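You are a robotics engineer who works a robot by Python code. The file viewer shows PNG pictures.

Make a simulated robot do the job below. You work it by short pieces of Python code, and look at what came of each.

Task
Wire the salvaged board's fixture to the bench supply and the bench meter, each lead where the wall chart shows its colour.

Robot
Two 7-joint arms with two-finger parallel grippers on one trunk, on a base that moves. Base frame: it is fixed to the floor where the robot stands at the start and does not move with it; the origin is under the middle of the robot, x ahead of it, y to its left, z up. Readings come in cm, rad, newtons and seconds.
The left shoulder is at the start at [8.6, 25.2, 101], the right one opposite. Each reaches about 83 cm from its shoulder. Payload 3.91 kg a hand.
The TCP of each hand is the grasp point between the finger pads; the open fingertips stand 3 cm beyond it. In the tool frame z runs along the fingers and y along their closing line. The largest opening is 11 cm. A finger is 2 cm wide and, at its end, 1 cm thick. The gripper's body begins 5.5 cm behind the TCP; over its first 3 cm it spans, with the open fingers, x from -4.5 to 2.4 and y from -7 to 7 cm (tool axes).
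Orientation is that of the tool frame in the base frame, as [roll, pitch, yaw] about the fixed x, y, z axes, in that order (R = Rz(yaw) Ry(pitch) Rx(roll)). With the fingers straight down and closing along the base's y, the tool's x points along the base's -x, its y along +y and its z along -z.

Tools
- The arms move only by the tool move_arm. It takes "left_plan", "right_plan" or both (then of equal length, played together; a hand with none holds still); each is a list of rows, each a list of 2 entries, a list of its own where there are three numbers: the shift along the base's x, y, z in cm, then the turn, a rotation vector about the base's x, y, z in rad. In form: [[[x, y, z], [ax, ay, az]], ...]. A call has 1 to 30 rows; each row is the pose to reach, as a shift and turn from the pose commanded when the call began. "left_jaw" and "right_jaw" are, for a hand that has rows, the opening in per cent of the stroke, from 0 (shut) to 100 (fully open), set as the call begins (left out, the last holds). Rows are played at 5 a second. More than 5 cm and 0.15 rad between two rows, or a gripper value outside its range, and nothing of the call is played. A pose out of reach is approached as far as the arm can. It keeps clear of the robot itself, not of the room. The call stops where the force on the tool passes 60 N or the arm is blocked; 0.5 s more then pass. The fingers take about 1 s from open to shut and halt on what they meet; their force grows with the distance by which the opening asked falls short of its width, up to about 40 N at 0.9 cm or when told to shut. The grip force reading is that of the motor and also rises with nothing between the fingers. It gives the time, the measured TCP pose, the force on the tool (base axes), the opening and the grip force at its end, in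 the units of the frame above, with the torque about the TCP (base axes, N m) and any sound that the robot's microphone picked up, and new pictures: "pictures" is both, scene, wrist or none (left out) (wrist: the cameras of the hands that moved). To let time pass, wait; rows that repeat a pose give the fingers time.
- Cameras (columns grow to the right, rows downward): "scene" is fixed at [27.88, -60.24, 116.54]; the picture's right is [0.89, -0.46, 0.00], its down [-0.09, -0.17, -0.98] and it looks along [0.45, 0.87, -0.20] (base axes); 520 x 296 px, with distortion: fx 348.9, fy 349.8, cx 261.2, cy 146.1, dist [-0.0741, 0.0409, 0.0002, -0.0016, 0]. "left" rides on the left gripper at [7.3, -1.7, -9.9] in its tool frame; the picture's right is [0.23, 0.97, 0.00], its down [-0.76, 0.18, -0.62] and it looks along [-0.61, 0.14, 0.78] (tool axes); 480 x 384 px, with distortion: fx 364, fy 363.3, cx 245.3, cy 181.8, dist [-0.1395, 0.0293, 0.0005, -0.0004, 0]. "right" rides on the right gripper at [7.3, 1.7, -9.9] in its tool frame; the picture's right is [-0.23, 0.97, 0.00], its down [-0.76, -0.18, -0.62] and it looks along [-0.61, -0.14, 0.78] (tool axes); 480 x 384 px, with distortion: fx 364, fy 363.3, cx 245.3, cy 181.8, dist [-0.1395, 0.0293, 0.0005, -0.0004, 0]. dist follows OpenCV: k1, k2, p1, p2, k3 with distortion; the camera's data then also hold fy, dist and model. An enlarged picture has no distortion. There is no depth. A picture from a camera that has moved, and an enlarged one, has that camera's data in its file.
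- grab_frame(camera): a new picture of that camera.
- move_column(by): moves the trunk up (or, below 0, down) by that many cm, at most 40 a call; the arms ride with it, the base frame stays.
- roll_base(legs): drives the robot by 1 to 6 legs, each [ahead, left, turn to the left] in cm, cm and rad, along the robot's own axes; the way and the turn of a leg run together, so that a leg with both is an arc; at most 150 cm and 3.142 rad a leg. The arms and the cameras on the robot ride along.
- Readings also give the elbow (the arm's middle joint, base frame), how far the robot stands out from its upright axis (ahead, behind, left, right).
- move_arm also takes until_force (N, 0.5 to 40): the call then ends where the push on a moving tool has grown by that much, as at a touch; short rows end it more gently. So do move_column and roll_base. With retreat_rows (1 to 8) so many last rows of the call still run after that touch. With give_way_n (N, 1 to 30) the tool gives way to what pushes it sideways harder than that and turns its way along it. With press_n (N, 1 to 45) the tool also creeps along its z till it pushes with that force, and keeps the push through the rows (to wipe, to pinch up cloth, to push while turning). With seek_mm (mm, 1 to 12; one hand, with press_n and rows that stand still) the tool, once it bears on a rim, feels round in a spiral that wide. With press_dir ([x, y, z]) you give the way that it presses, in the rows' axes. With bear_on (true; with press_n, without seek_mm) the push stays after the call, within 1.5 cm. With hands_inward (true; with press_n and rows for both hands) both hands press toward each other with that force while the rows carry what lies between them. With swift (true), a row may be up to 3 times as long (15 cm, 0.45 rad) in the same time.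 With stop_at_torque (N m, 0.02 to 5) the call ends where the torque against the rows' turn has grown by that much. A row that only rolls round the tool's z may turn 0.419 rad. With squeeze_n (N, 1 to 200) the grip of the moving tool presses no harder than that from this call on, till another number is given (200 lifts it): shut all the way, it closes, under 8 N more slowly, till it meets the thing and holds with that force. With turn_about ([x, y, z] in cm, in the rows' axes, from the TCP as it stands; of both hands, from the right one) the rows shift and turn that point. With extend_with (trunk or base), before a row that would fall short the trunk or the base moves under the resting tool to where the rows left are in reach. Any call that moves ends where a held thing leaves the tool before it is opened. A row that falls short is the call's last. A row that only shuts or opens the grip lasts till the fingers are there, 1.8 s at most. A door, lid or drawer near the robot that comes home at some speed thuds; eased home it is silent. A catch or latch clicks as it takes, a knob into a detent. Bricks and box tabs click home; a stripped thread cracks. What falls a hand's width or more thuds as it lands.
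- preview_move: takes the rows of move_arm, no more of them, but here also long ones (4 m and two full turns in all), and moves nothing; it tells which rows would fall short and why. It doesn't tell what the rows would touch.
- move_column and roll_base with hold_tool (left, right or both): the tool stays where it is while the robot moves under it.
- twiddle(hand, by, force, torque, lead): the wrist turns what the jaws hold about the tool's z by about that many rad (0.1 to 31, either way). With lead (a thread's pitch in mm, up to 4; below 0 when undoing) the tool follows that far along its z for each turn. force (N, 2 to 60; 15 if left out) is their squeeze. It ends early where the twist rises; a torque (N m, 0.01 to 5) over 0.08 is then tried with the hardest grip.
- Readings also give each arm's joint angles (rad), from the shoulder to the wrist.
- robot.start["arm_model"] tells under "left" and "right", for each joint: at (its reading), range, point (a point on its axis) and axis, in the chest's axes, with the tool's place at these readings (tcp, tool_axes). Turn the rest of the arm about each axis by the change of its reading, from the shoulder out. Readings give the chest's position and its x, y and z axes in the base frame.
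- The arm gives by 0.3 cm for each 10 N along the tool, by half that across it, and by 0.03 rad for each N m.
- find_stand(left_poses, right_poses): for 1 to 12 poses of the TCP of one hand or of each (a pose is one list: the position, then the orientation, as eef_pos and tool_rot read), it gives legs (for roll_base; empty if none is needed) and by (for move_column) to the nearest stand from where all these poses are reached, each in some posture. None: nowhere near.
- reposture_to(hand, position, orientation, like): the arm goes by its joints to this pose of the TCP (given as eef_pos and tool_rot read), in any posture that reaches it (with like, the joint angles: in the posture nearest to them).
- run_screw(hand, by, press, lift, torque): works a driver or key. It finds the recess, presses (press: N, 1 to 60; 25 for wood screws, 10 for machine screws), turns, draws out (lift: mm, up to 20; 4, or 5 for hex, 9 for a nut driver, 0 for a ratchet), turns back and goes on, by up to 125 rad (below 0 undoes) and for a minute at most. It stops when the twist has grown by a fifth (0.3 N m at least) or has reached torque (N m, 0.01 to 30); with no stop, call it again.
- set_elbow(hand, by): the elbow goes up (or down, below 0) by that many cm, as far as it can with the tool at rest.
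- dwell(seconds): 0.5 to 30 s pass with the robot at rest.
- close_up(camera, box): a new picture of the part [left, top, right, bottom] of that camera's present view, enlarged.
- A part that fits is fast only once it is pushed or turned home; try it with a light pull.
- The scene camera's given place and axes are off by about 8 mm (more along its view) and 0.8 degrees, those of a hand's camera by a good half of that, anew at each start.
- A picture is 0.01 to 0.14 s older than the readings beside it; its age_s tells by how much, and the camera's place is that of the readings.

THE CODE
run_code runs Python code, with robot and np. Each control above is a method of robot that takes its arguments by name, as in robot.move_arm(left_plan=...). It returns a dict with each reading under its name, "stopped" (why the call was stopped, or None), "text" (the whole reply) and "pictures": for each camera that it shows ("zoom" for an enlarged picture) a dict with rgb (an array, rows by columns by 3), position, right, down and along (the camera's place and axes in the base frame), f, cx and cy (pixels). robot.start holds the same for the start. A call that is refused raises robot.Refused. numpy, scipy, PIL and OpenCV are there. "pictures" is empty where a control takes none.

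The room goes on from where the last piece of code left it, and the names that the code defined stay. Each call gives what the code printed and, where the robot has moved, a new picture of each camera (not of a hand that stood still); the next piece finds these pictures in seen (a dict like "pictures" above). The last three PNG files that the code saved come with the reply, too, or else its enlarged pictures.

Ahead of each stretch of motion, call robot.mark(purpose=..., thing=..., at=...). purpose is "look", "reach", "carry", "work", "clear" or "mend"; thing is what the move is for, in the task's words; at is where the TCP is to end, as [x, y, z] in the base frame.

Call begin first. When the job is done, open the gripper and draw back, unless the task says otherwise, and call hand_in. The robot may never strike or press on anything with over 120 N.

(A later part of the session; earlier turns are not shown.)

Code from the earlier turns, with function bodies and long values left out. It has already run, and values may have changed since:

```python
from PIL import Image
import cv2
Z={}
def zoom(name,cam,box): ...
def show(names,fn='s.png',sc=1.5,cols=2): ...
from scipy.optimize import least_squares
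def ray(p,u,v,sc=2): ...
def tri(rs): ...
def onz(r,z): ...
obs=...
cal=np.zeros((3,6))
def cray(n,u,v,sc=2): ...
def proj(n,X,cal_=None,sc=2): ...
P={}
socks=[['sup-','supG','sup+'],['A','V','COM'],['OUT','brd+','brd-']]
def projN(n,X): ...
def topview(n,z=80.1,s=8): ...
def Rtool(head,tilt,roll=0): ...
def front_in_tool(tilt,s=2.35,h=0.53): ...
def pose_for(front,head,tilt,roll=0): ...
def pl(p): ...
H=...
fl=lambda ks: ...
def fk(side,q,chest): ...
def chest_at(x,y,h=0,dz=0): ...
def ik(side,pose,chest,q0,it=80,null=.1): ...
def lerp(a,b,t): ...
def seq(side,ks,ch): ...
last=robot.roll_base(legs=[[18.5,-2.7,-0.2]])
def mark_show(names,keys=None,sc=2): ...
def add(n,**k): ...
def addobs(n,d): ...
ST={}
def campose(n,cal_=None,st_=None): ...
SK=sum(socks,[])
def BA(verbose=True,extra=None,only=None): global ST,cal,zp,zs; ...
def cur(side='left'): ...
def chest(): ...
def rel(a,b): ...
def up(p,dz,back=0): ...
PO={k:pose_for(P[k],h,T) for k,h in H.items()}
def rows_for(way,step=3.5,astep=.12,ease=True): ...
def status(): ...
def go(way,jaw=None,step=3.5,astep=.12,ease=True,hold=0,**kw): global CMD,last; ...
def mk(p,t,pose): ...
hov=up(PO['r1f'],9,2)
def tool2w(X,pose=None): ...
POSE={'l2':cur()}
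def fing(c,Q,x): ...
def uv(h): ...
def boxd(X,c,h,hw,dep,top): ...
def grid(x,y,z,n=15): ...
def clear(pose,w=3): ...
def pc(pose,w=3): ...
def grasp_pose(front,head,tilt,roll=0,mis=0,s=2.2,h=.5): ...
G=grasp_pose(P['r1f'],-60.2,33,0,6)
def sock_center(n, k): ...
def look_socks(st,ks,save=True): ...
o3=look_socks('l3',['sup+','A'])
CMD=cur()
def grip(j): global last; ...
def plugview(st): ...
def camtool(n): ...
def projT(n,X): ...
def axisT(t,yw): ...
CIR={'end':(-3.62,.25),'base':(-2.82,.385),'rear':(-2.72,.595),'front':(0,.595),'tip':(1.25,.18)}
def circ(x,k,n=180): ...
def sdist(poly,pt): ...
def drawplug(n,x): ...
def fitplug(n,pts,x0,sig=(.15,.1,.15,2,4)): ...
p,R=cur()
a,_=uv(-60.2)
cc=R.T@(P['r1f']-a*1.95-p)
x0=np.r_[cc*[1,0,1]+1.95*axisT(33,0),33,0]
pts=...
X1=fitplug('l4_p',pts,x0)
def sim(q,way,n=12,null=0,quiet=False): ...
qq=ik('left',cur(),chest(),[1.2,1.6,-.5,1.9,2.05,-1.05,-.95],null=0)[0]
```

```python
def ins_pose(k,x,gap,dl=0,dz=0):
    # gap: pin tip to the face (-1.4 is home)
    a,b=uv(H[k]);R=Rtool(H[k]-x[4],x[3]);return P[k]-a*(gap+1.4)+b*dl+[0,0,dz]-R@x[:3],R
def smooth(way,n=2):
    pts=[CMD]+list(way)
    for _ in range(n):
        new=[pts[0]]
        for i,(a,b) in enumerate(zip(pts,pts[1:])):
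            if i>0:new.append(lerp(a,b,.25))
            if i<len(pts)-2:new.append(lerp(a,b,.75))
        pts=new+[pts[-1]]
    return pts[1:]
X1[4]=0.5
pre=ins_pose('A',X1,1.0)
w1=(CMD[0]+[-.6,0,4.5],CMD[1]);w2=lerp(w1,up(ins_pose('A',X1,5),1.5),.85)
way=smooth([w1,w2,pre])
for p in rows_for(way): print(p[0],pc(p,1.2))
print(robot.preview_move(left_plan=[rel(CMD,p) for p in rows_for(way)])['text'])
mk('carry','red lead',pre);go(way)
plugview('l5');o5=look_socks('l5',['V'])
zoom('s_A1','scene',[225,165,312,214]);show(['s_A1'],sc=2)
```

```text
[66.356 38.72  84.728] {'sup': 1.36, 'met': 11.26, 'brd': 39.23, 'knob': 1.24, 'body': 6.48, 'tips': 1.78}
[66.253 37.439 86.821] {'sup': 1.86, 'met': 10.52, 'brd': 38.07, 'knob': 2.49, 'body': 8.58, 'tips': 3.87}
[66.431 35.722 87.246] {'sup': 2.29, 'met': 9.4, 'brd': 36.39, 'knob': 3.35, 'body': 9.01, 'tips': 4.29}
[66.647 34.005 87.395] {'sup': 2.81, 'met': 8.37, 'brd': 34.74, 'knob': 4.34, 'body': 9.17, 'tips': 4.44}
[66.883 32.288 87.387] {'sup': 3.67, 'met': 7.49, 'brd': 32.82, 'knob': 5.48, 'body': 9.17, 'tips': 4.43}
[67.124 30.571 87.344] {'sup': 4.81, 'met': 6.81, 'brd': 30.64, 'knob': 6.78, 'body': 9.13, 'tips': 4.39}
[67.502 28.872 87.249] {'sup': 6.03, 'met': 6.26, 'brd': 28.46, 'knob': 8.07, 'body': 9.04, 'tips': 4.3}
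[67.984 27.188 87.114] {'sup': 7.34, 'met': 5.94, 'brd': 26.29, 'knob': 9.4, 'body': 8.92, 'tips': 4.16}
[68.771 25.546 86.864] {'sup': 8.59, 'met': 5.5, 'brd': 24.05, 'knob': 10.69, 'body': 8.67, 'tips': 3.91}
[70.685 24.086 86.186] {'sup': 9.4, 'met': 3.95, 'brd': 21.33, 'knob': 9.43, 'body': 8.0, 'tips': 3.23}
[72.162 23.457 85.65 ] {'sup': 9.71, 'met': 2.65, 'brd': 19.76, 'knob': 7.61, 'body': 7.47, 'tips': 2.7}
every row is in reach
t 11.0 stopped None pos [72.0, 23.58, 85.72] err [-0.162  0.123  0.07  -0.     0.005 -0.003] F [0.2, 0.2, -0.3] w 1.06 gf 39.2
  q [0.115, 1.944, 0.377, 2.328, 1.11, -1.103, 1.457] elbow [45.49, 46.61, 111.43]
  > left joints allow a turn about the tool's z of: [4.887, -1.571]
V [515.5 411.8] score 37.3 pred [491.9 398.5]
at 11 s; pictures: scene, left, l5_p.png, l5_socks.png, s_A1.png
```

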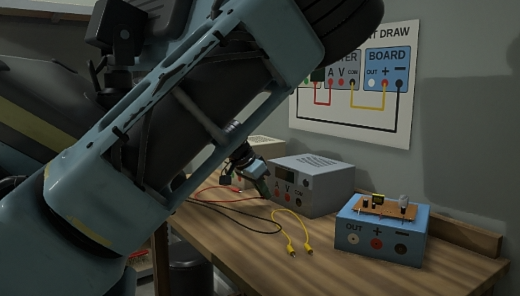

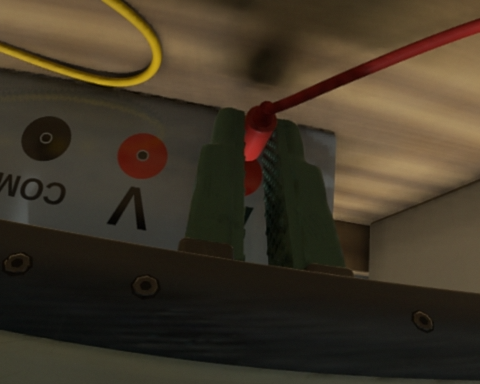

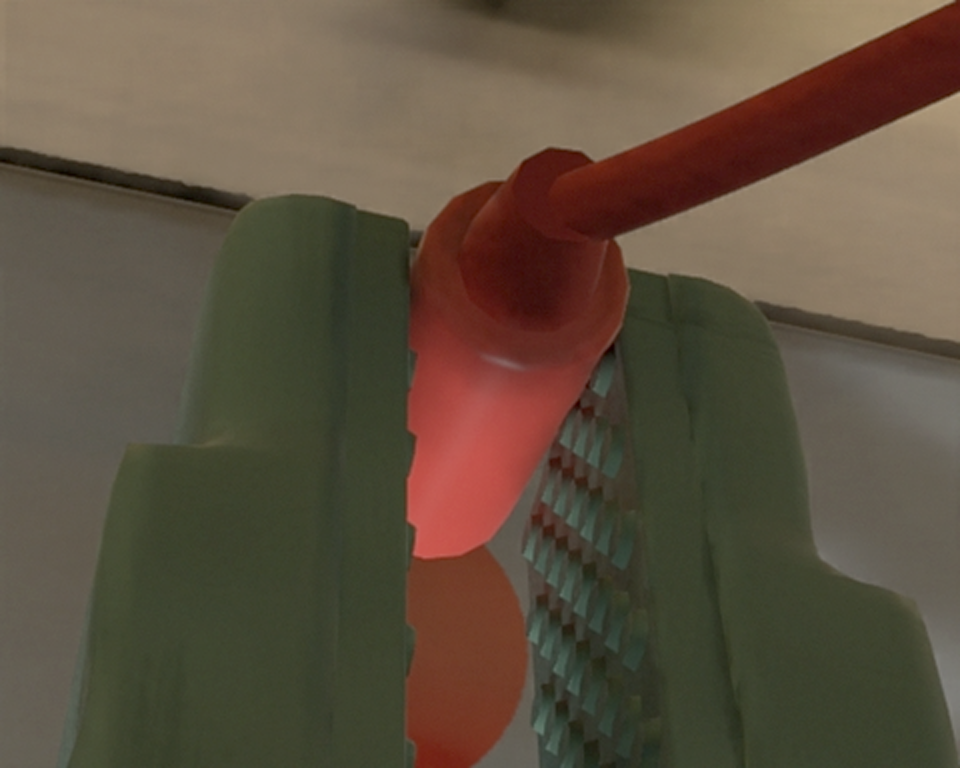

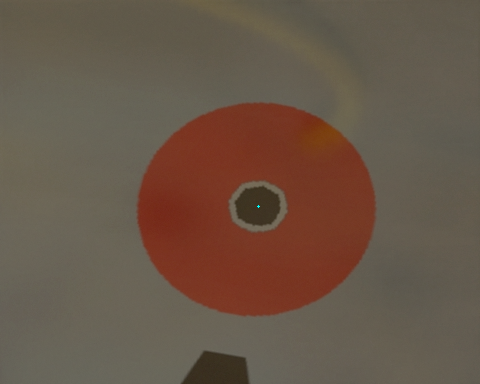

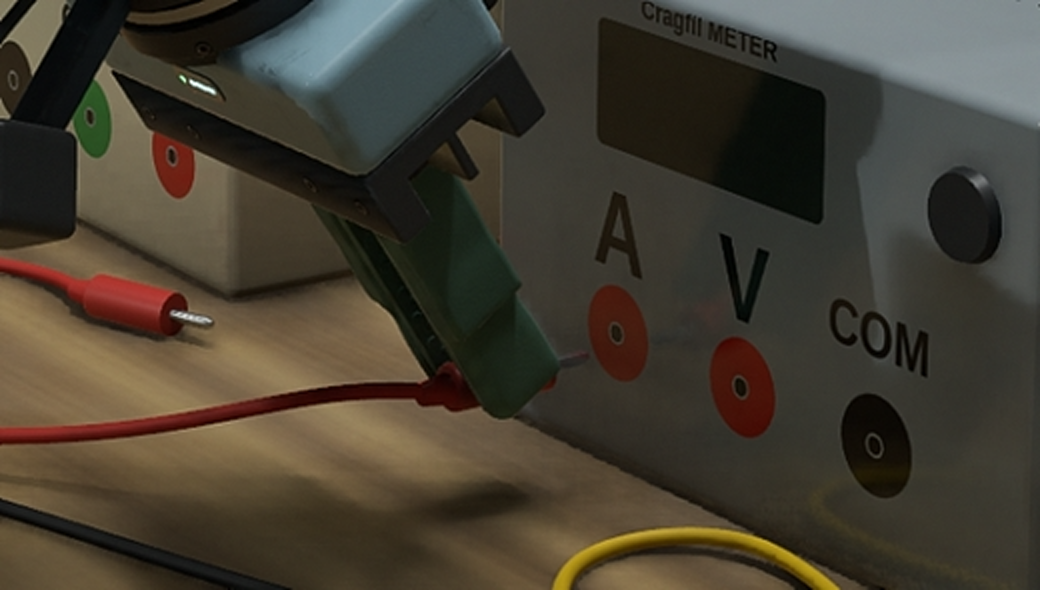

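```python
import inspect
o5=look_socks('l5',['V','COM'],save=False)
for k,v in o5.items(): obs[k].append(v)
STS=np.array([.07,.07,.07,.002,.002,.002])
def BA(verbose=True,extra=fing,only=None):
    global cal,zs,zp,ST
    names=list(obs)
    views=sorted({n for k in names for n,_,_ in obs[k]});sts=sorted({n.split('_')[0] for n in views if n[0]!='s'})
    n0=20+3*len(names)
    x0=np.r_[cal.ravel(),zs,zp,np.concatenate([P[k] for k in names]),np.concatenate([ST.get(s,np.zeros(6)) for s in sts])]
    O=[(i,views.index(n),((u+.5)/2-.5-Z[n]['cx'])/Z[n]['f'],((v+.5)/2-.5-Z[n]['cy'])/Z[n]['f'],.01 if k in SK else .05 if k[1] in '12' else .1) for i,k in enumerate(names) for n,u,v in obs[k]]
    O=np.array(O);ip=O[:,0].astype(int);iv=O[:,1].astype(int)
    def f(x):
        c=x[:18].reshape(3,6);XX=x[20:n0].reshape(-1,3);Q=dict(zip(names,XX));S=dict(zip(sts,x[n0:].reshape(-1,6)));r=[]
        r+=list(c[0,:3]/[.5,.5,.8])+list(c[0,3:]/.009)
        for i in(1,2): r+=list(c[i,:3]/.3)+list(c[i,3:]/.005)
        for s in sts: r+=list(S[s]/STS)
        V=[campose(n,c,S) for n in views];oo=np.array([v[0] for v in V]);RR=np.array([v[1] for v in V])
        q=np.einsum('ni,nij->nj',XX[ip]-oo[iv],RR[iv]);sg=np.hypot(.0004,O[:,4]/q[:,2])
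        r+=list(((q[:,:2]/q[:,2:]-O[:,2:4])/sg[:,None]).ravel())
        for k in names:
            if k in SK: r.append((Q[k][2]-x[18])/.02)
            if k[0] in 'yrk' and k[1] in '12': r.append((Q[k][2]-x[19])/.04)
        for s in socks: r+=list((Q[s[0]]+Q[s[2]]-2*Q[s[1]])/.01)
        if extra: r+=extra(c,Q,x)
        return np.array(r)
    s=least_squares(f,x0,loss='soft_l1',f_scale=2,x_scale='jac',max_nfev=15)
    cal=s.x[:18].reshape(3,6);zs,zp=s.x[18:20];ST=dict(zip(sts,s.x[n0:].reshape(-1,6)))
    for i,k in enumerate(names):
        P[k]=s.x[20+3*i:23+3*i]
        if verbose and (only is None or k in only): print(k,P[k],[np.round(np.linalg.norm(proj(n,P[k])-[u,v]),1).item() for n,u,v in obs[k]])
    print('cal',cal[1],zs,zp,s.cost)
BA(only=SK);print(ST)
def truepose(n):
    ot,Rt=camtool(n);o,R=campose(n);Rw=R@Rt.T;return o-Rw@ot,Rw
def offs(n,x,k):
    tp=truepose(n);tip=tool2w(x[:3]+1.4*axisT(*x[3:]),tp);a,b=uv(H[k]);d=tip-P[k];ax=tp[1]@axisT(*x[3:])
    print('tip along,left,up',np.array([d@a,d@b,d[2]]),'axis left,up deg',np.degrees([ax@b,ax[2]]));return tip
tip=offs('l5_p',X1,'A')
print('scene tip pred',proj('s_A1',tip),'A',proj('s_A1',P['A']),'boot',proj('s_A1',tool2w(X1[:3]-3.62*axisT(*X1[3:]),truepose('l5_p'))))
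tp=truepose('l5_p')
for u,v in[(403,243),(365,178),(512,47),(546,113),(520,137),(158,133),(110,70),(325,100),(475,0)]:
    o,d=cray('s_A1',u,v);o=tp[1].T@(o-tp[0]);d=tp[1].T@d;print((u,v),'z=-5.5',o+d*(-5.5-o[2])/d[2],'x=2',o+d*(2-o[0])/d[0],'y=-7',o+d*(-7-o[1])/d[1])
im=Z['s_A1']['rgb'][130:220,195:345];Image.fromarray(cv2.resize((255*(im/255)**.6).astype('u1'),None,fx=8,fy=8,interpolation=cv2.INTER_CUBIC)).save('c.png')
zoom('s_G','scene',[195,115,315,205]);im=Z['s_G']['rgb'];Image.fromarray(cv2.resize((255*(im/255)**.6).astype('u1'),None,fx=2,fy=2,interpolation=cv2.INTER_CUBIC)).save('g.png')
```

```text
V [515.5 411.8] score 35.8 pred [491.9 398.5]
COM [462.8 410.4] score 44.3 pred [444.1 399.7]
sup- [72.57  52.712 83.459] [0.6, 0.2, 0.3]
supG [73.073 47.932 83.46 ] [0.2, 0.4, 0.1]
sup+ [73.577 43.152 83.461] [0.5, 0.2, 0.2, 0.1, 0.4, 0.9]
COM [78.466 14.628 83.458] [0.2, 0.4, 0.2, 0.3]
V [77.802 19.379 83.457] [0.1, 0.3, 0.2, 0.6]
OUT [76.622 -9.36  83.459] [0.2, 0.3, 0.4]
brd+ [ 79.28  -13.361  83.458] [0.3, 0.1, 0.1]
brd- [ 81.937 -17.362  83.457] [0.3, 0.2, 0.3]
A [77.137 24.128 83.456] [0.3, 0.2, 0.6, 0.2, 0.2]
cal [-0.333 -0.146 -0.224  0.004 -0.    -0.003] 83.45848570558675 80.57994608583732 13.668568367143802
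{'l': array([-0.017,  0.002,  0.018, -0.   , -0.001,  0.   ]), 'l1': array([ 0.036, -0.023, -0.04 ,  0.001,  0.002, -0.   ]), 'l2': array([-0.043,  0.006,  0.027, -0.   , -0.001, -0.   ]), 'l3': array([ 0.078,  0.006, -0.027,  0.   ,  0.001, -0.001]), 'l5': array([-0.051, -0.004,  0.004,  0.   , -0.001, -0.   ]), 'r': array([ 0.   , -0.023,  0.003,  0.001, -0.   , -0.   ]), 'r1': array([0.007, 0.001, 0.002, 0.   , 0.   , 0.   ])}
tip along,left,up [-1.029 -0.007 -0.041] axis left,up deg [-0.228 -0.289]
scene tip pred [583.36  342.111] A [616.376 332.68 ] boot [415.503 380.086]
(403, 243) z=-5.5 [ 2.434 -5.624 -5.5  ] x=2 [ 2.    -4.432 -4.678] y=-7 [ 2.935 -7.    -6.448]
(365, 178) z=-5.5 [ 1.324 -2.703 -5.5  ] x=2 [ 2.    -4.558 -6.729] y=-7 [ 2.89  -7.    -8.347]
(512, 47) z=-5.5 [-3.358 -2.884 -5.5  ] x=2 [  2.    -15.41  -13.821] y=-7 [-1.597 -7.    -8.234]
(546, 113) z=-5.5 [-2.027 -5.767 -5.5  ] x=2 [  2.    -15.212 -12.024] y=-7 [-1.502 -7.    -6.352]
(520, 137) z=-5.5 [-1.196 -5.751 -5.5  ] x=2 [  2.    -13.457 -10.822] y=-7 [-0.678 -7.    -6.362]
(158, 133) z=-5.5 [ 2.454  4.856 -5.5  ] x=2 [ 2.     6.286 -4.639] y=-7 [  6.222  -7.    -12.641]
(110, 70) z=-5.5 [ 1.403  8.661 -5.5  ] x=2 [ 2.     6.77  -6.589] y=-7 [  6.351  -7.    -14.519]
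(325, 100) z=-5.5 [-0.159  0.877 -5.5  ] x=2 [ 2.    -5.008 -9.223] y=-7 [  2.731  -7.    -10.484]
(475, 0) z=-5.5 [-4.233 -0.345 -5.5  ] x=2 [  2.    -15.011 -14.924] y=-7 [-1.405 -7.    -9.777]
at 11 s; pictures: c.png, g.png
```

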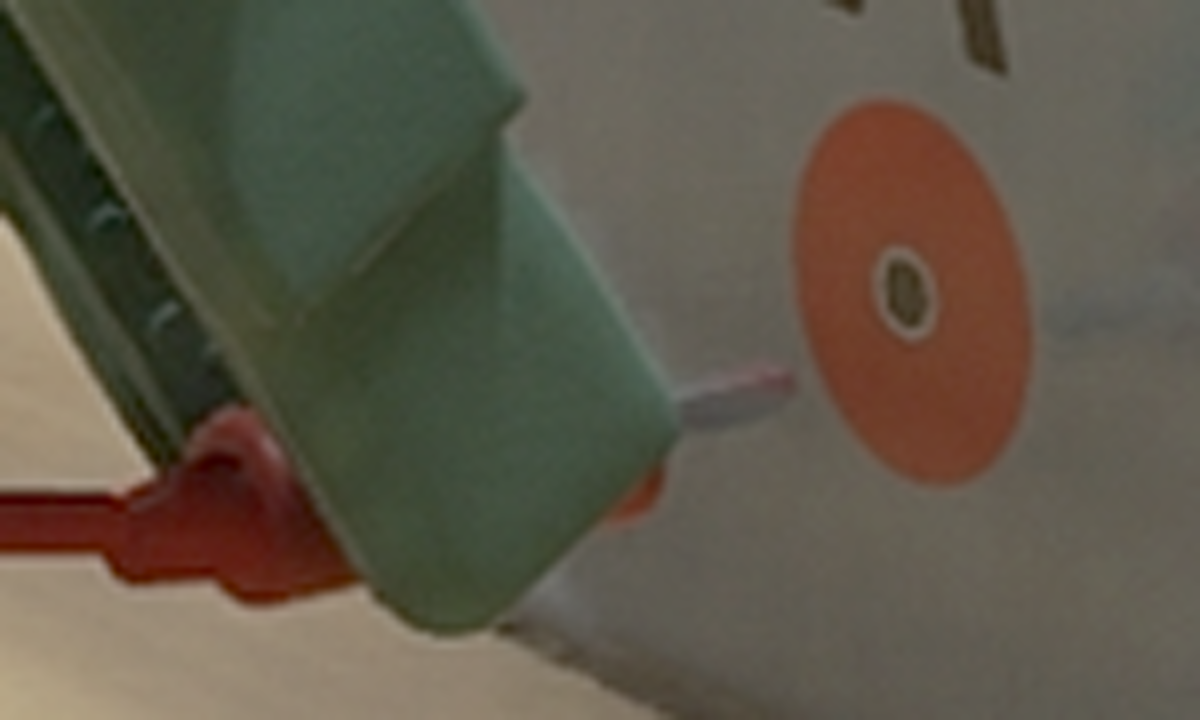

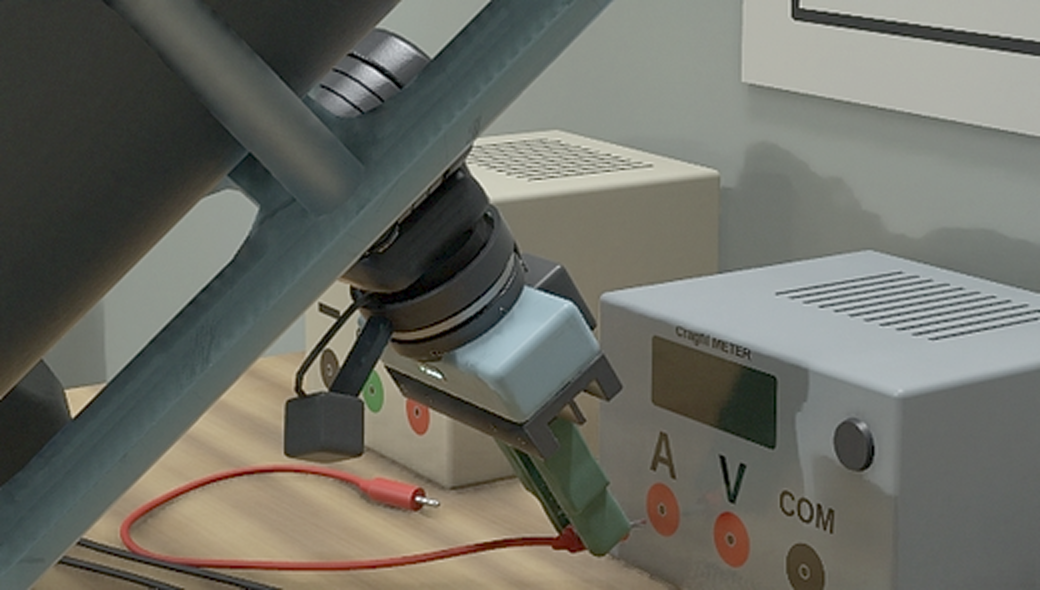

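```python
def drawsock(n,k,x=None):
    im=cv2.resize((255*(Z[n]['rgb']/255)**.6).astype('u1'),None,fx=2,fy=2,interpolation=cv2.INTER_CUBIC);a,b=uv(H[k]);th=np.linspace(0,2*np.pi,60)
    for kk in [s for s in socks if k in s][0]:
      for r in(.2,1.2):
        for t in th:
            u,v=proj(n,P[kk]+r*(np.cos(t)*b+np.sin(t)*np.array([0,0,1])));cv2.circle(im,(int(round(u)),int(round(v))),1,(0,255,0),-1)
    if x is not None:
      for kk in CIR:
        for u,v in projT(n,circ(x,kk,40)): cv2.circle(im,(int(round(u)),int(round(v))),1,(0,255,255),-1)
    Image.fromarray(im).save(n+'.png')
zoom('l5_w','left',[110,80,290,224]);drawsock('l5_w','A',X1)
ut=projT('l5_p',X1[:3]+1.4*axisT(*X1[3:]))[0];ub=projT('l5_p',X1[:3]-3.62*axisT(*X1[3:]))[0]
a,b=uv(7.8)
for h_,s_ in[(ut,(588.5,354.5)),(ub,(416,391))]:
    X,e=tri([cray('l5_p',*h_),cray('s_A1',*s_)]);d=X-P['A'];print(d@a,d@b,d[2],e,tp[1].T@(X-tp[0]))
for X in[(1,-1.53,3),(-1,-1.53,3),(1,-.53,3)]: print(X,proj('s_A1',tool2w(X,tp)))
print(tp[0],cur()[0],Z['s_A1']['age_s'])
zoom('s_A2','scene',[225,165,312,214]);im=Z['s_A2']['rgb'][130:220,195:345];Image.fromarray(cv2.resize((255*(im/255)**.6).astype('u1'),None,fx=8,fy=8,interpolation=cv2.INTER_CUBIC)).save('c.png')
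```

```text
-0.8123723567607284 0.00900902626692615 -0.27387399408348756 [0.13, 0.13] [-2.286 -0.034  4.477]
-5.9533368240030855 0.03955271451738792 -0.2088666357397102 [0.12, 0.12] [ 2.01  -0.069  1.652]
(1, -1.53, 3) [507.151 415.071]
(-1, -1.53, 3) [564.53  358.939]
(1, -0.53, 3) [483.012 403.14 ]
[72.022 23.526 85.721] [72.   23.58 85.72] 0.084
at 11 s; pictures: l5_w.png, c.png
```

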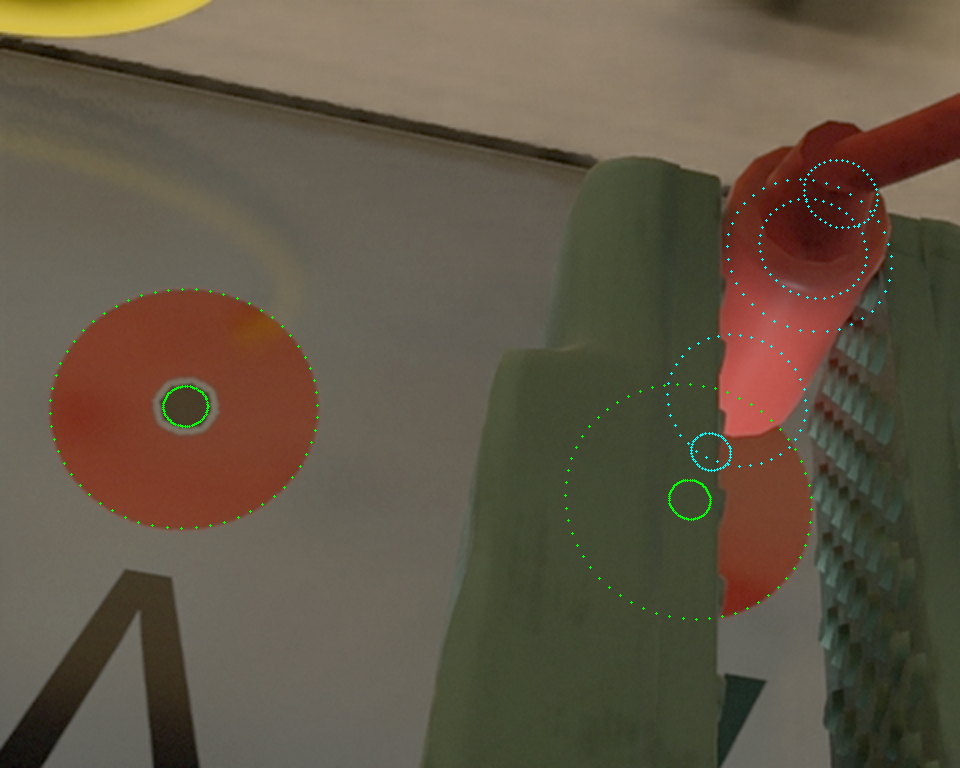

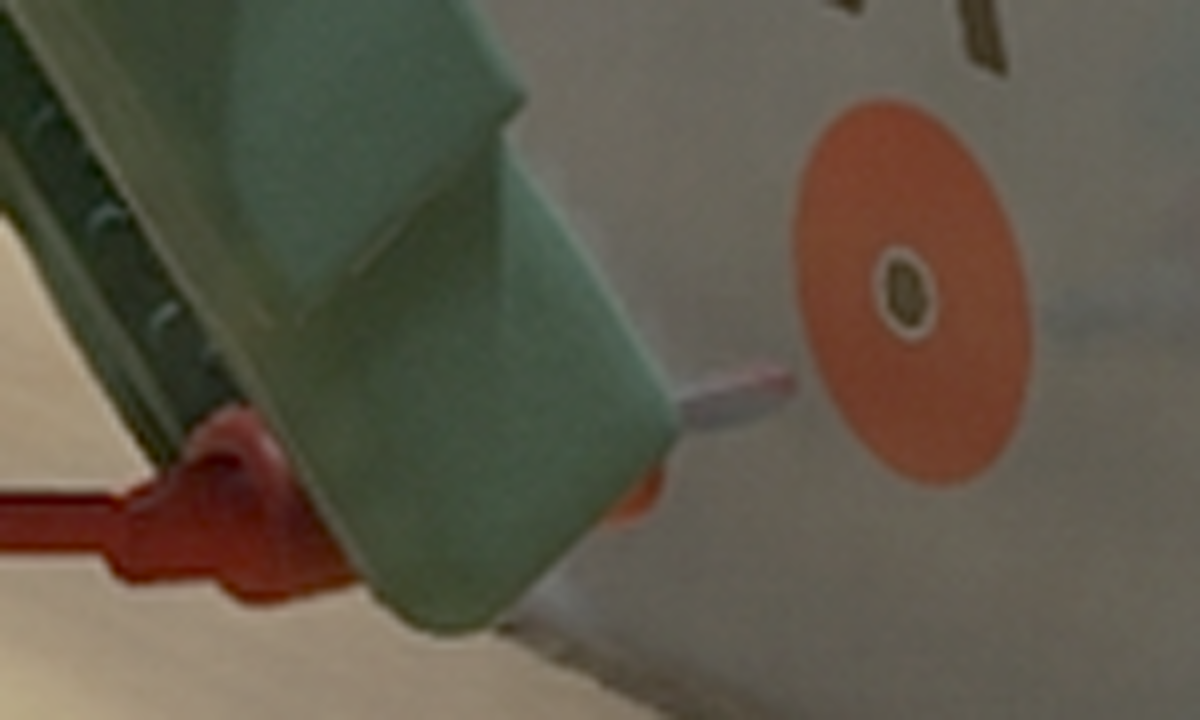

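```python
for n in['l2_f','l3_f','l3_A','l4_p','l5_p','l5_w','l5_V']:
    p,R=POSE[n.split('_')[0]];z=Z[n];print(n,R.T@(z['position']-p),R.T@z['right'],R.T@z['down'],R.T@z['along'],z['f'],z['cx'],z['cy'])
print(X1,projT('l4_p',X1[:3]),projT('l5_p',X1[:3]));drawsock('l5_p','A',X1)
```

```text
l2_f [ 7.251 -1.676 -9.724] [0.226 0.974 0.002] [-0.76   0.178 -0.625] [-0.609  0.14   0.781] 1144.6 192.3 294.4
l3_f [ 7.138 -1.783 -9.663] [ 0.226  0.974 -0.001] [-0.761  0.176 -0.624] [-0.608  0.142  0.781] 841.4 191.7 341.1
l3_A [ 7.138 -1.783 -9.663] [ 0.226  0.974 -0.001] [-0.761  0.176 -0.624] [-0.608  0.142  0.781] 1705.1 403.7 -99.6
l4_p [ 7.254 -1.787 -9.924] [0.229 0.974 0.001] [-0.761  0.18  -0.623] [-0.607  0.141  0.782] 1224.6 206.2 349.4
l5_p [ 7.408 -1.793 -9.724] [0.229 0.974 0.002] [-0.761  0.18  -0.623] [-0.607  0.141  0.782] 1224.6 206.2 349.4
l5_w [ 7.408 -1.793 -9.724] [0.229 0.974 0.002] [-0.761  0.18  -0.623] [-0.607  0.141  0.782] 941.9 361.7 272.2
l5_V [ 7.408 -1.793 -9.724] [0.229 0.974 0.002] [-0.761  0.18  -0.623] [-0.607  0.141  0.782] 1669.5 734.5 328.8
[-1.054 -0.064  3.403 32.893  0.5  ] [[433.487 473.576]] [[429.709 510.041]]
at 11 s; pictures: l5_p.png
```

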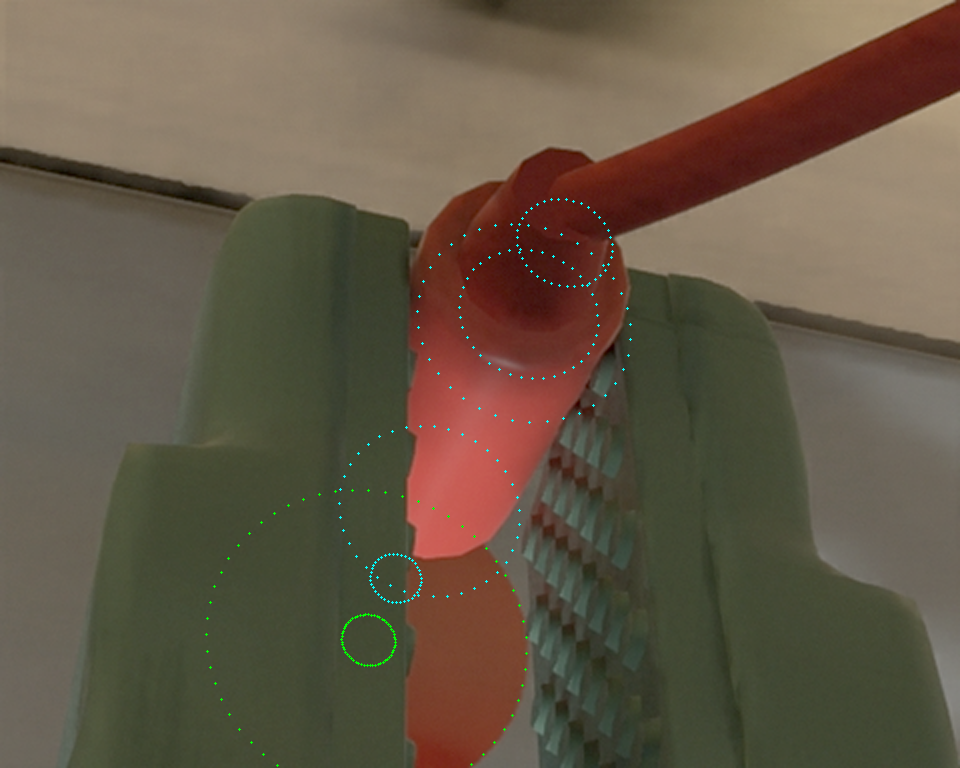

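```python
CT=np.array([7.28,-1.72,-9.86]);U_,_,V_=np.linalg.svd(np.array([[.2285,.974,0.001],[-.761,.179,-.623],[-.607,.1415,.782]]).T);CR=U_@V_
def camtool(n=None,c=None):
    c=(cal if c is None else c)[1];return CT+CR@c[:3],CR@cv2.Rodrigues(c[3:].copy())[0]
def fing(c,Q,x):
    o,R=camtool(None,c);p=Z['l2_f'];r=[]
    for X,(u,v) in[((.92,-1.53,3),(232,107)),((.92,1.53,3),(716,214)),((-.92,1.53,3),(627,450))]:
        q=(np.array(X)-o)@R
        r+=[(q[0]/q[2]-((u+.5)/2-.5-p['cx'])/p['f'])*q[2]/.05,(q[1]/q[2]-((v+.5)/2-.5-p['cy'])/p['f'])*q[2]/.15]
    return r
BA(extra=fing,only=SK);print(ST)
for s in socks:
    d=P[s[0]]-P[s[2]];h=np.degrees(np.arctan2(-d[0],d[1]));print(np.linalg.norm(d),h)
    for k in s:H[k]=h
X1=fitplug('l5_p',pts,x0,sig=(.2,.1,.2,2,4));tip=offs('l5_p',X1,'A');tp=truepose('l5_p')
print('scene tip pred',proj('s_A1',tip),'boot',proj('s_A1',tool2w(X1[:3]-3.62*axisT(*X1[3:]),tp)),tp[0],CMD[0])
for X in[(1,-1.53,3),(-1,-1.53,3)]: print(X,proj('s_A1',tool2w(X,tp)))
print('tips at touch',clear(truepose('l4_p'))['tips'],'plug z at grasp',tool2w(X1[:3],truepose('l4_p'))[2]-zp)
```

```text
sup- [72.58  52.692 83.452] [0.6, 0.2, 0.3]
supG [73.083 47.914 83.452] [0.2, 0.5, 0.1]
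sup+ [73.586 43.136 83.454] [0.5, 0.2, 0.2, 0.2, 0.4, 0.9]
COM [78.474 14.625 83.45 ] [0.2, 0.4, 0.2, 0.2]
V [77.81  19.373 83.45 ] [0.1, 0.4, 0.2, 0.6]
OUT [76.627 -9.359 83.452] [0.2, 0.3, 0.4]
brd+ [ 79.284 -13.359  83.451] [0.3, 0.1, 0.1]
brd- [ 81.94  -17.359  83.45 ] [0.3, 0.2, 0.3]
A [77.145 24.12  83.449] [0.3, 0.2, 0.6, 0.2, 0.2]
cal [-0.337 -0.15  -0.194  0.004 -0.    -0.003] 83.45093218622043 80.57335416430514 14.254626746757356
{'l': array([-0.021,  0.003,  0.021, -0.   , -0.001,  0.   ]), 'l1': array([ 0.034, -0.022, -0.043,  0.001,  0.002, -0.   ]), 'l2': array([-0.038,  0.005,  0.024, -0.   , -0.001, -0.   ]), 'l3': array([ 0.083,  0.007, -0.031,  0.   ,  0.001, -0.001]), 'l5': array([-0.055, -0.007, -0.002,  0.   , -0.001, -0.   ]), 'r': array([-0.   , -0.022,  0.004,  0.001, -0.   , -0.   ]), 'r1': array([0.008, 0.   , 0.002, 0.   , 0.   , 0.   ])}
9.608620437064365 6.012338012933418
9.587370854980156 7.96997377017009
9.603629681107687 33.58418585184987
plug [-0.995 -0.018  3.443 33.024  1.093] tip [-2.169  0.009  4.206] res [ 0.3 -0.2 -1.5  0.   0.3 -1.2 -0.5 -1.  -0.7 -1.8  0.9 -0.9 -0.2 -0.7  0.6  0.4  0.4  0.  -0.3  0.2  0.3  0.3 -0.5]
tip along,left,up [-1.103 -0.019 -0.283] axis left,up deg [ 0.179 -0.408]
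scene tip pred [581.228 352.245] boot [414.496 390.701] [71.993 23.437 85.539] [72.162 23.457 85.65 ]
(1, -1.53, 3) [507.391 423.291]
(-1, -1.53, 3) [564.795 367.039]
tips at touch 0.09418942371742389 plug z at grasp 0.2197734695873521
at 11 s; pictures: l5_p.png
```

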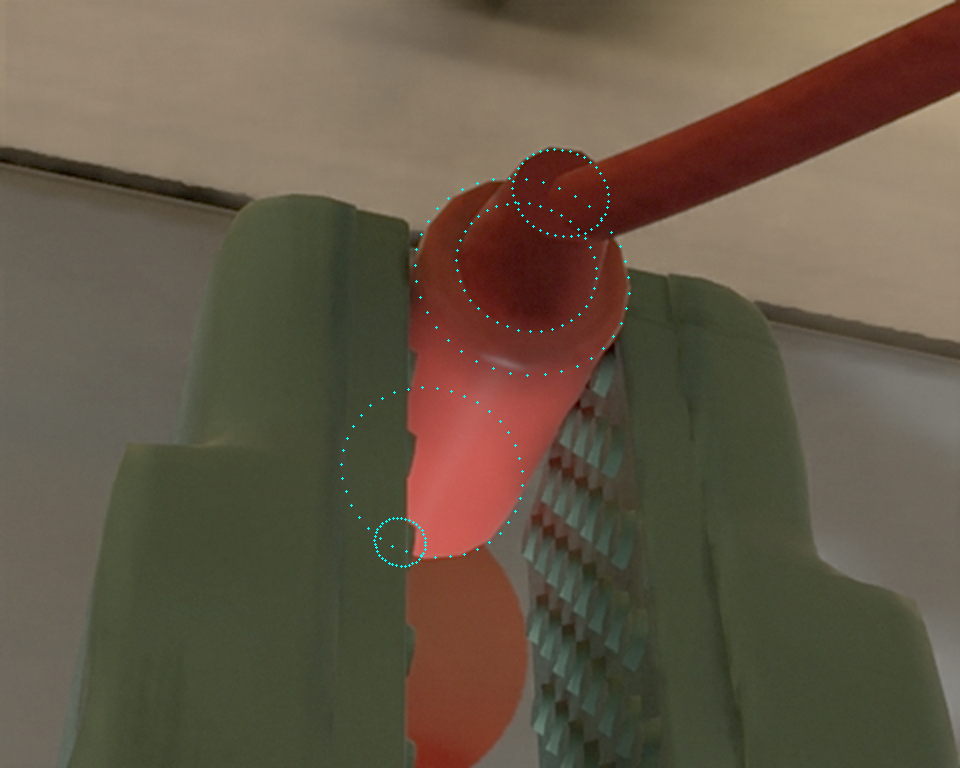

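```python
CIR={'end':(-3.68,.254),'base':(-2.84,.391),'rear':(-2.75,.605),'front':(0,.605),'tip':(1.25,.18)}
X1=fitplug('l5_p',pts,x0,sig=(.2,.1,.2,2,4));tip=offs('l5_p',X1,'A');print(proj('s_A1',tip))
a,b=uv(H['A']);CMD=truepose('l5_p')
def shift(p,d): return (p[0]+np.array(d),p[1])
at0=shift(CMD,P['A']-tip)
mk('work','red lead',shift(at0,a*1.4))
go([shift(at0,-a*.45),shift(at0,a*1.7)],step=.25,ease=False,until_force=8)
def check(st,k,x,ks):
    zoom(st+'_p','left',[185,80,325,192]);o=look_socks(st,ks,save=False)
    def f(s):
        ST[st]=s*STS;return np.r_[s,np.concatenate([(proj(n,P[kk])-[u,v])/2 for kk,(n,u,v) in o.items()])]
    f(least_squares(f,np.zeros(6)).x);print('station',ST[st])
    drawsock(st+'_p',k,x);return offs(st+'_p',x,k),o
tip,_=check('l6','A',X1,['V','COM'])
zoom('s_A2','scene',[225,165,312,214]);show(['s_A2'],sc=2)
```

```text
plug [-1.107  0.013  3.631 33.132  1.135] tip [-2.28   0.041  4.396] res [-0.3  0.1 -0.6  0.1  0.3 -0.9 -0.5 -1.2 -1.  -1.3  1.2 -0.3  0.5 -0.4  0.6  0.4  0.4 -0.  -0.5  0.1  0.4  0.4 -0.3]
tip along,left,up [-0.907  0.01  -0.384] axis left,up deg [ 0.221 -0.516]
[586.813 354.306]
t 13.6 stopped stopped in row 11 (left hand): the force on the tool changed by as much as was asked; the commanded pose now lies on the row's line, as far along as the tool got pos [73.89, 23.77, 85.95] err [-0.686 -0.019  0.027  0.001  0.    -0.001] F [-0.3, 1.1, -0.7] w 1.06 gf 40.1
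  q [0.087, 1.979, 0.396, 2.258, 1.145, -1.061, 1.421] elbow [46.29, 45.99, 112.3]
  > left joints allow a turn about the tool's z of: [4.712, -1.571]
  > stopped in row 11 (left hand): the force on the tool changed by as much as was asked; the commanded pose now lies on the row's line, as far along as the tool got
V [483.3 406.7] score 32.3 pred [496.9 397.3]
COM [340.9 404.2] score 39.3 pred [358.5 399.4]
station [ 0.033 -0.044  0.057  0.001  0.001 -0.001]
tip along,left,up [ 1.026  0.077 -0.025] axis left,up deg [ 0.179 -0.517]
at 14 s; pictures: scene, left, l5_p.png, l6_p.png, s_A2.png
```

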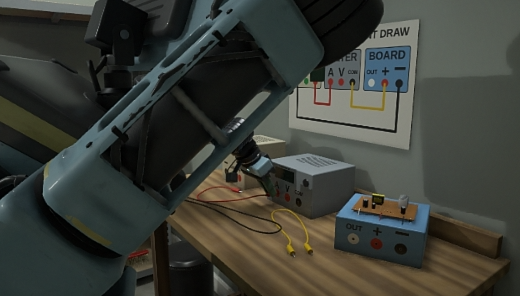

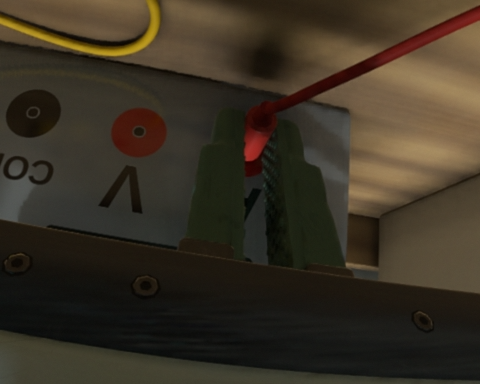

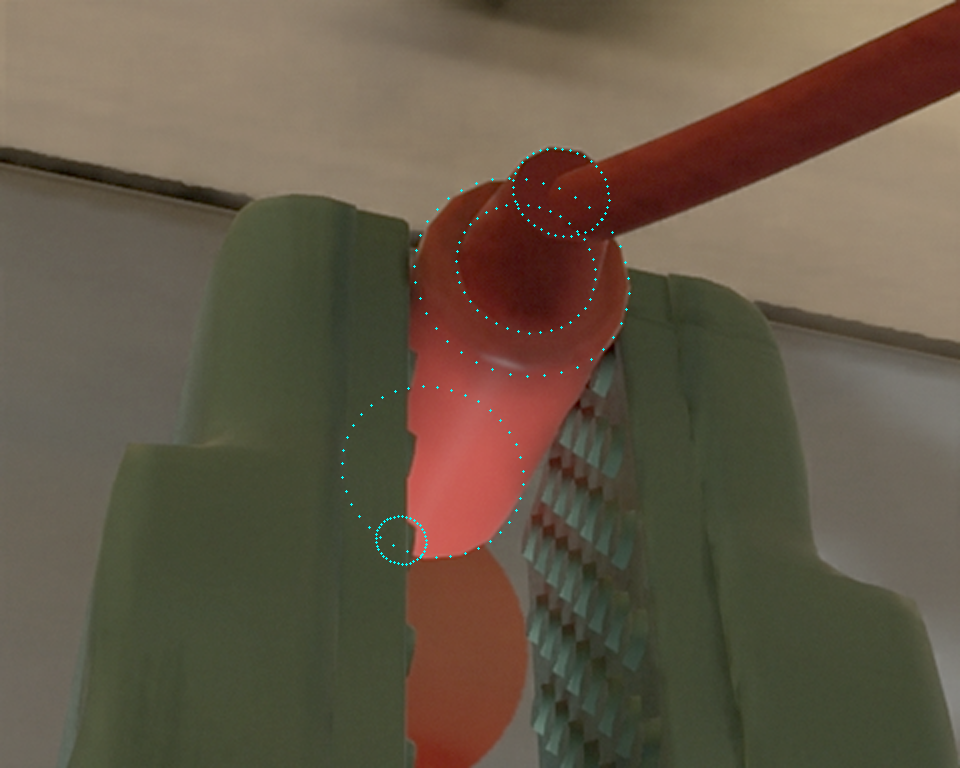

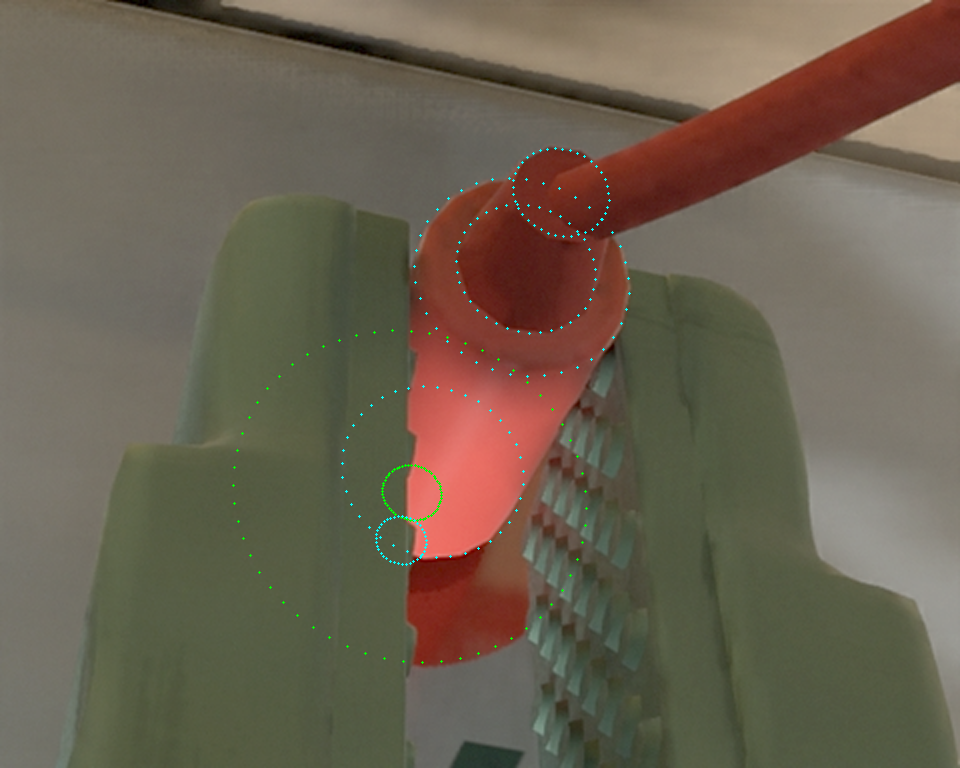

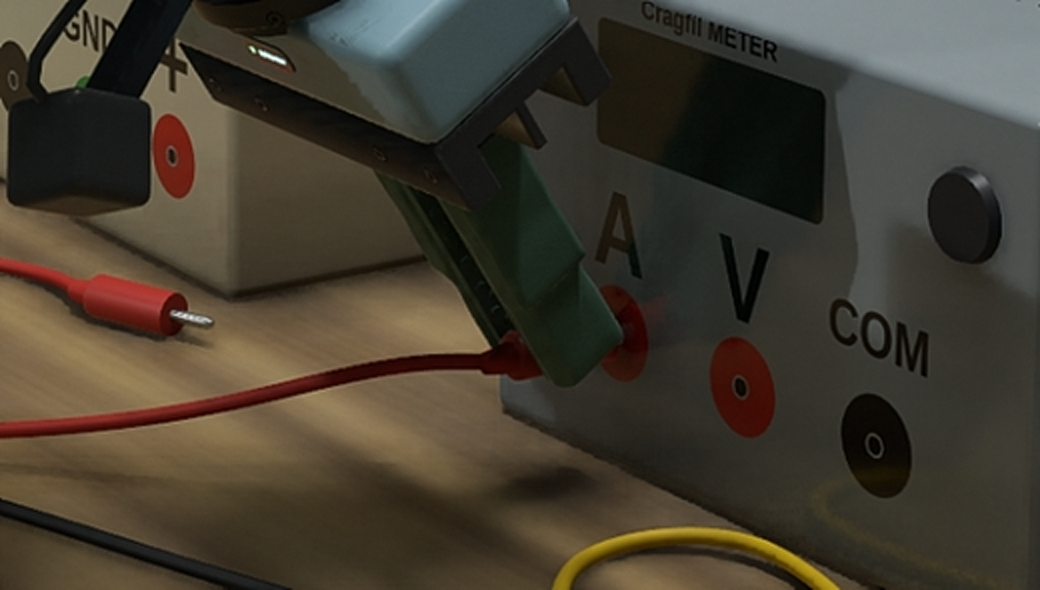

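```python
go([shift(CMD,a*1.0)],step=.17,ease=False,until_force=22)
tip,_=check('l7','A',X1,['V','COM'])
zoom('s_A2','scene',[225,165,312,214]);show(['s_A2'],sc=2)
```

```text
t 15.2 stopped None pos [74.46, 23.84, 86.07] err [-0.42  -0.069  0.12  -0.001  0.013  0.001] F [-14.7, -2.8, -1.8] w 1.06 gf 40.4
  q [0.073, 1.997, 0.403, 2.231, 1.173, -1.045, 1.4] elbow [46.65, 46.0, 112.13]
  > left joints allow a turn about the tool's z of: [4.712, -1.571]
  > heard: snap
V [438.2 412.3] score 29.7 pred [496.1 401.6]
COM [311.1 407.9] score 39.3 pred [370.1 399.9]
station [ 0.202 -0.049  0.056  0.001  0.003  0.   ]
tip along,left,up [ 1.435  0.068 -0.027] axis left,up deg [ 0.277 -1.25 ]
at 15 s; pictures: scene, left, l7_p.png, s_A2.png
```

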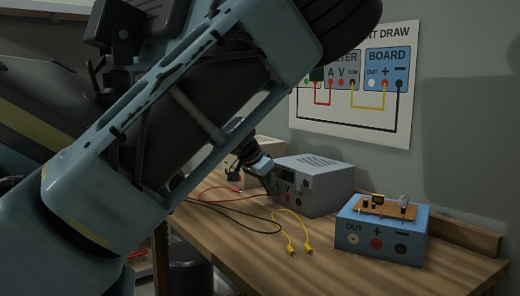

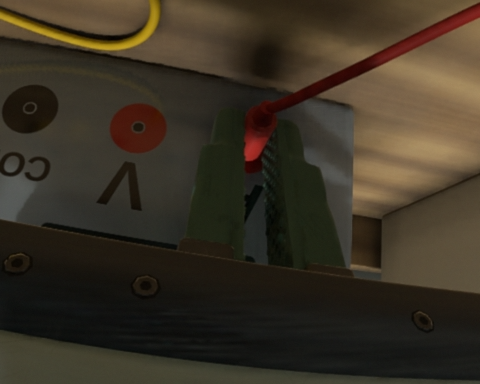

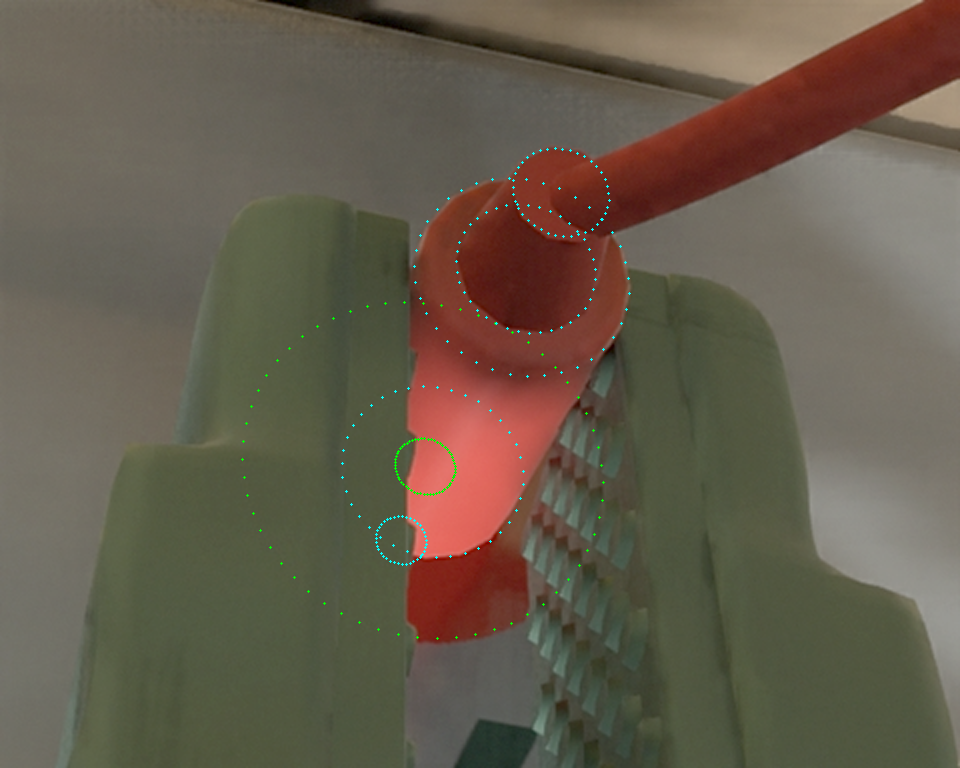

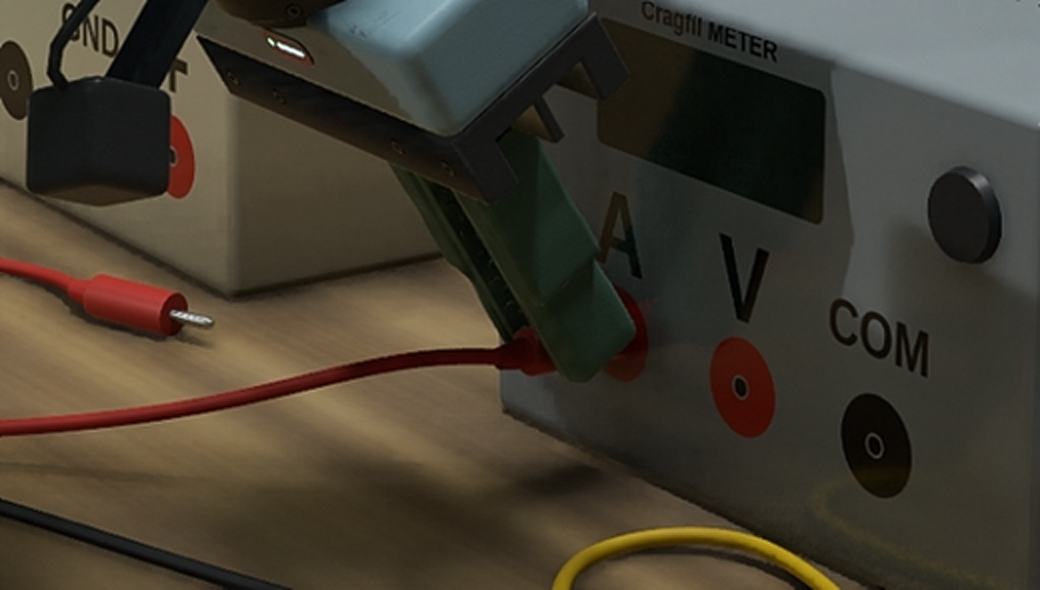

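```python
go([shift(CMD,-a*.74)],step=.3,ease=False)
tip,_=check('l8','A',X1,['V','COM'])
for k,(u,v) in{'r2tip':(213,322),'r2f':(174,315),'r2b':(72,288)}.items(): print(k,onz(cray('s_A2',u,v),zp),P[k])
tp=truepose('l5_p')
for u,v in[(565,267),(598,322),(590,331),(525,253),(363,400),(363,455),(285,455),(285,400),(320,463)]:
    o,d=cray('s_G',u,v);o=tp[1].T@(o-tp[0]);d=tp[1].T@d;print((u,v),'x=-4.5',o+d*(-4.5-o[0])/d[0],'y=-1.7',o+d*(-1.7-o[1])/d[1])
```

```text
t 15.9 stopped None pos [74.43, 23.82, 86.03] err [0.283 0.014 0.08  0.003 0.    0.002] F [1.0, 1.7, -2.8] w 1.06 gf 40.3
  q [0.079, 1.99, 0.4, 2.244, 1.148, -1.054, 1.419] elbow [46.63, 45.81, 112.19]
  > left joints allow a turn about the tool's z of: [4.712, -1.571]
V [465.8 405. ] score 31.5 pred [493.8 396.4]
COM [308.4 400.3] score 36.7 pred [334.6 394.3]
station [ 0.105 -0.032  0.004  0.     0.001 -0.   ]
tip along,left,up [ 1.444  0.07  -0.024] axis left,up deg [ 0.314 -0.563]
r2tip [72.09  37.078 80.573] [72.065 37.05  80.578]
r2f [71.389 38.09  80.573] [71.348 38.199 80.581]
r2b [69.814 41.487 80.573] [69.527 41.347 80.571]
(565, 267) x=-4.5 [-4.5   -1.384 -9.129] y=-1.7 [-4.363 -1.7   -9.321]
(598, 322) x=-4.5 [-4.5   -1.469 -6.069] y=-1.7 [-4.4   -1.7   -6.218]
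(590, 331) x=-4.5 [-4.5   -0.233 -5.21 ] y=-1.7 [-3.875 -1.7   -6.159]
(525, 253) x=-4.5 [-4.5    1.576 -9.198] y=-1.7 [ -3.135  -1.7   -11.104]
(363, 400) x=-4.5 [-4.5   33.867  9.708] y=-1.7 [  6.046  -1.7   -11.028]
(363, 455) x=-4.5 [-4.5   40.399 16.443] y=-1.7 [ 7.294 -1.7   -9.142]
(285, 455) x=-4.5 [-4.5   56.719 22.159] y=-1.7 [  9.885  -1.7   -11.522]
(285, 400) x=-4.5 [-4.5   48.429 14.342] y=-1.7 [  8.652  -1.7   -13.356]
(320, 463) x=-4.5 [-4.5   50.129 20.586] y=-1.7 [  8.918  -1.7   -10.196]
at 16 s; pictures: scene, l8_p.png
```

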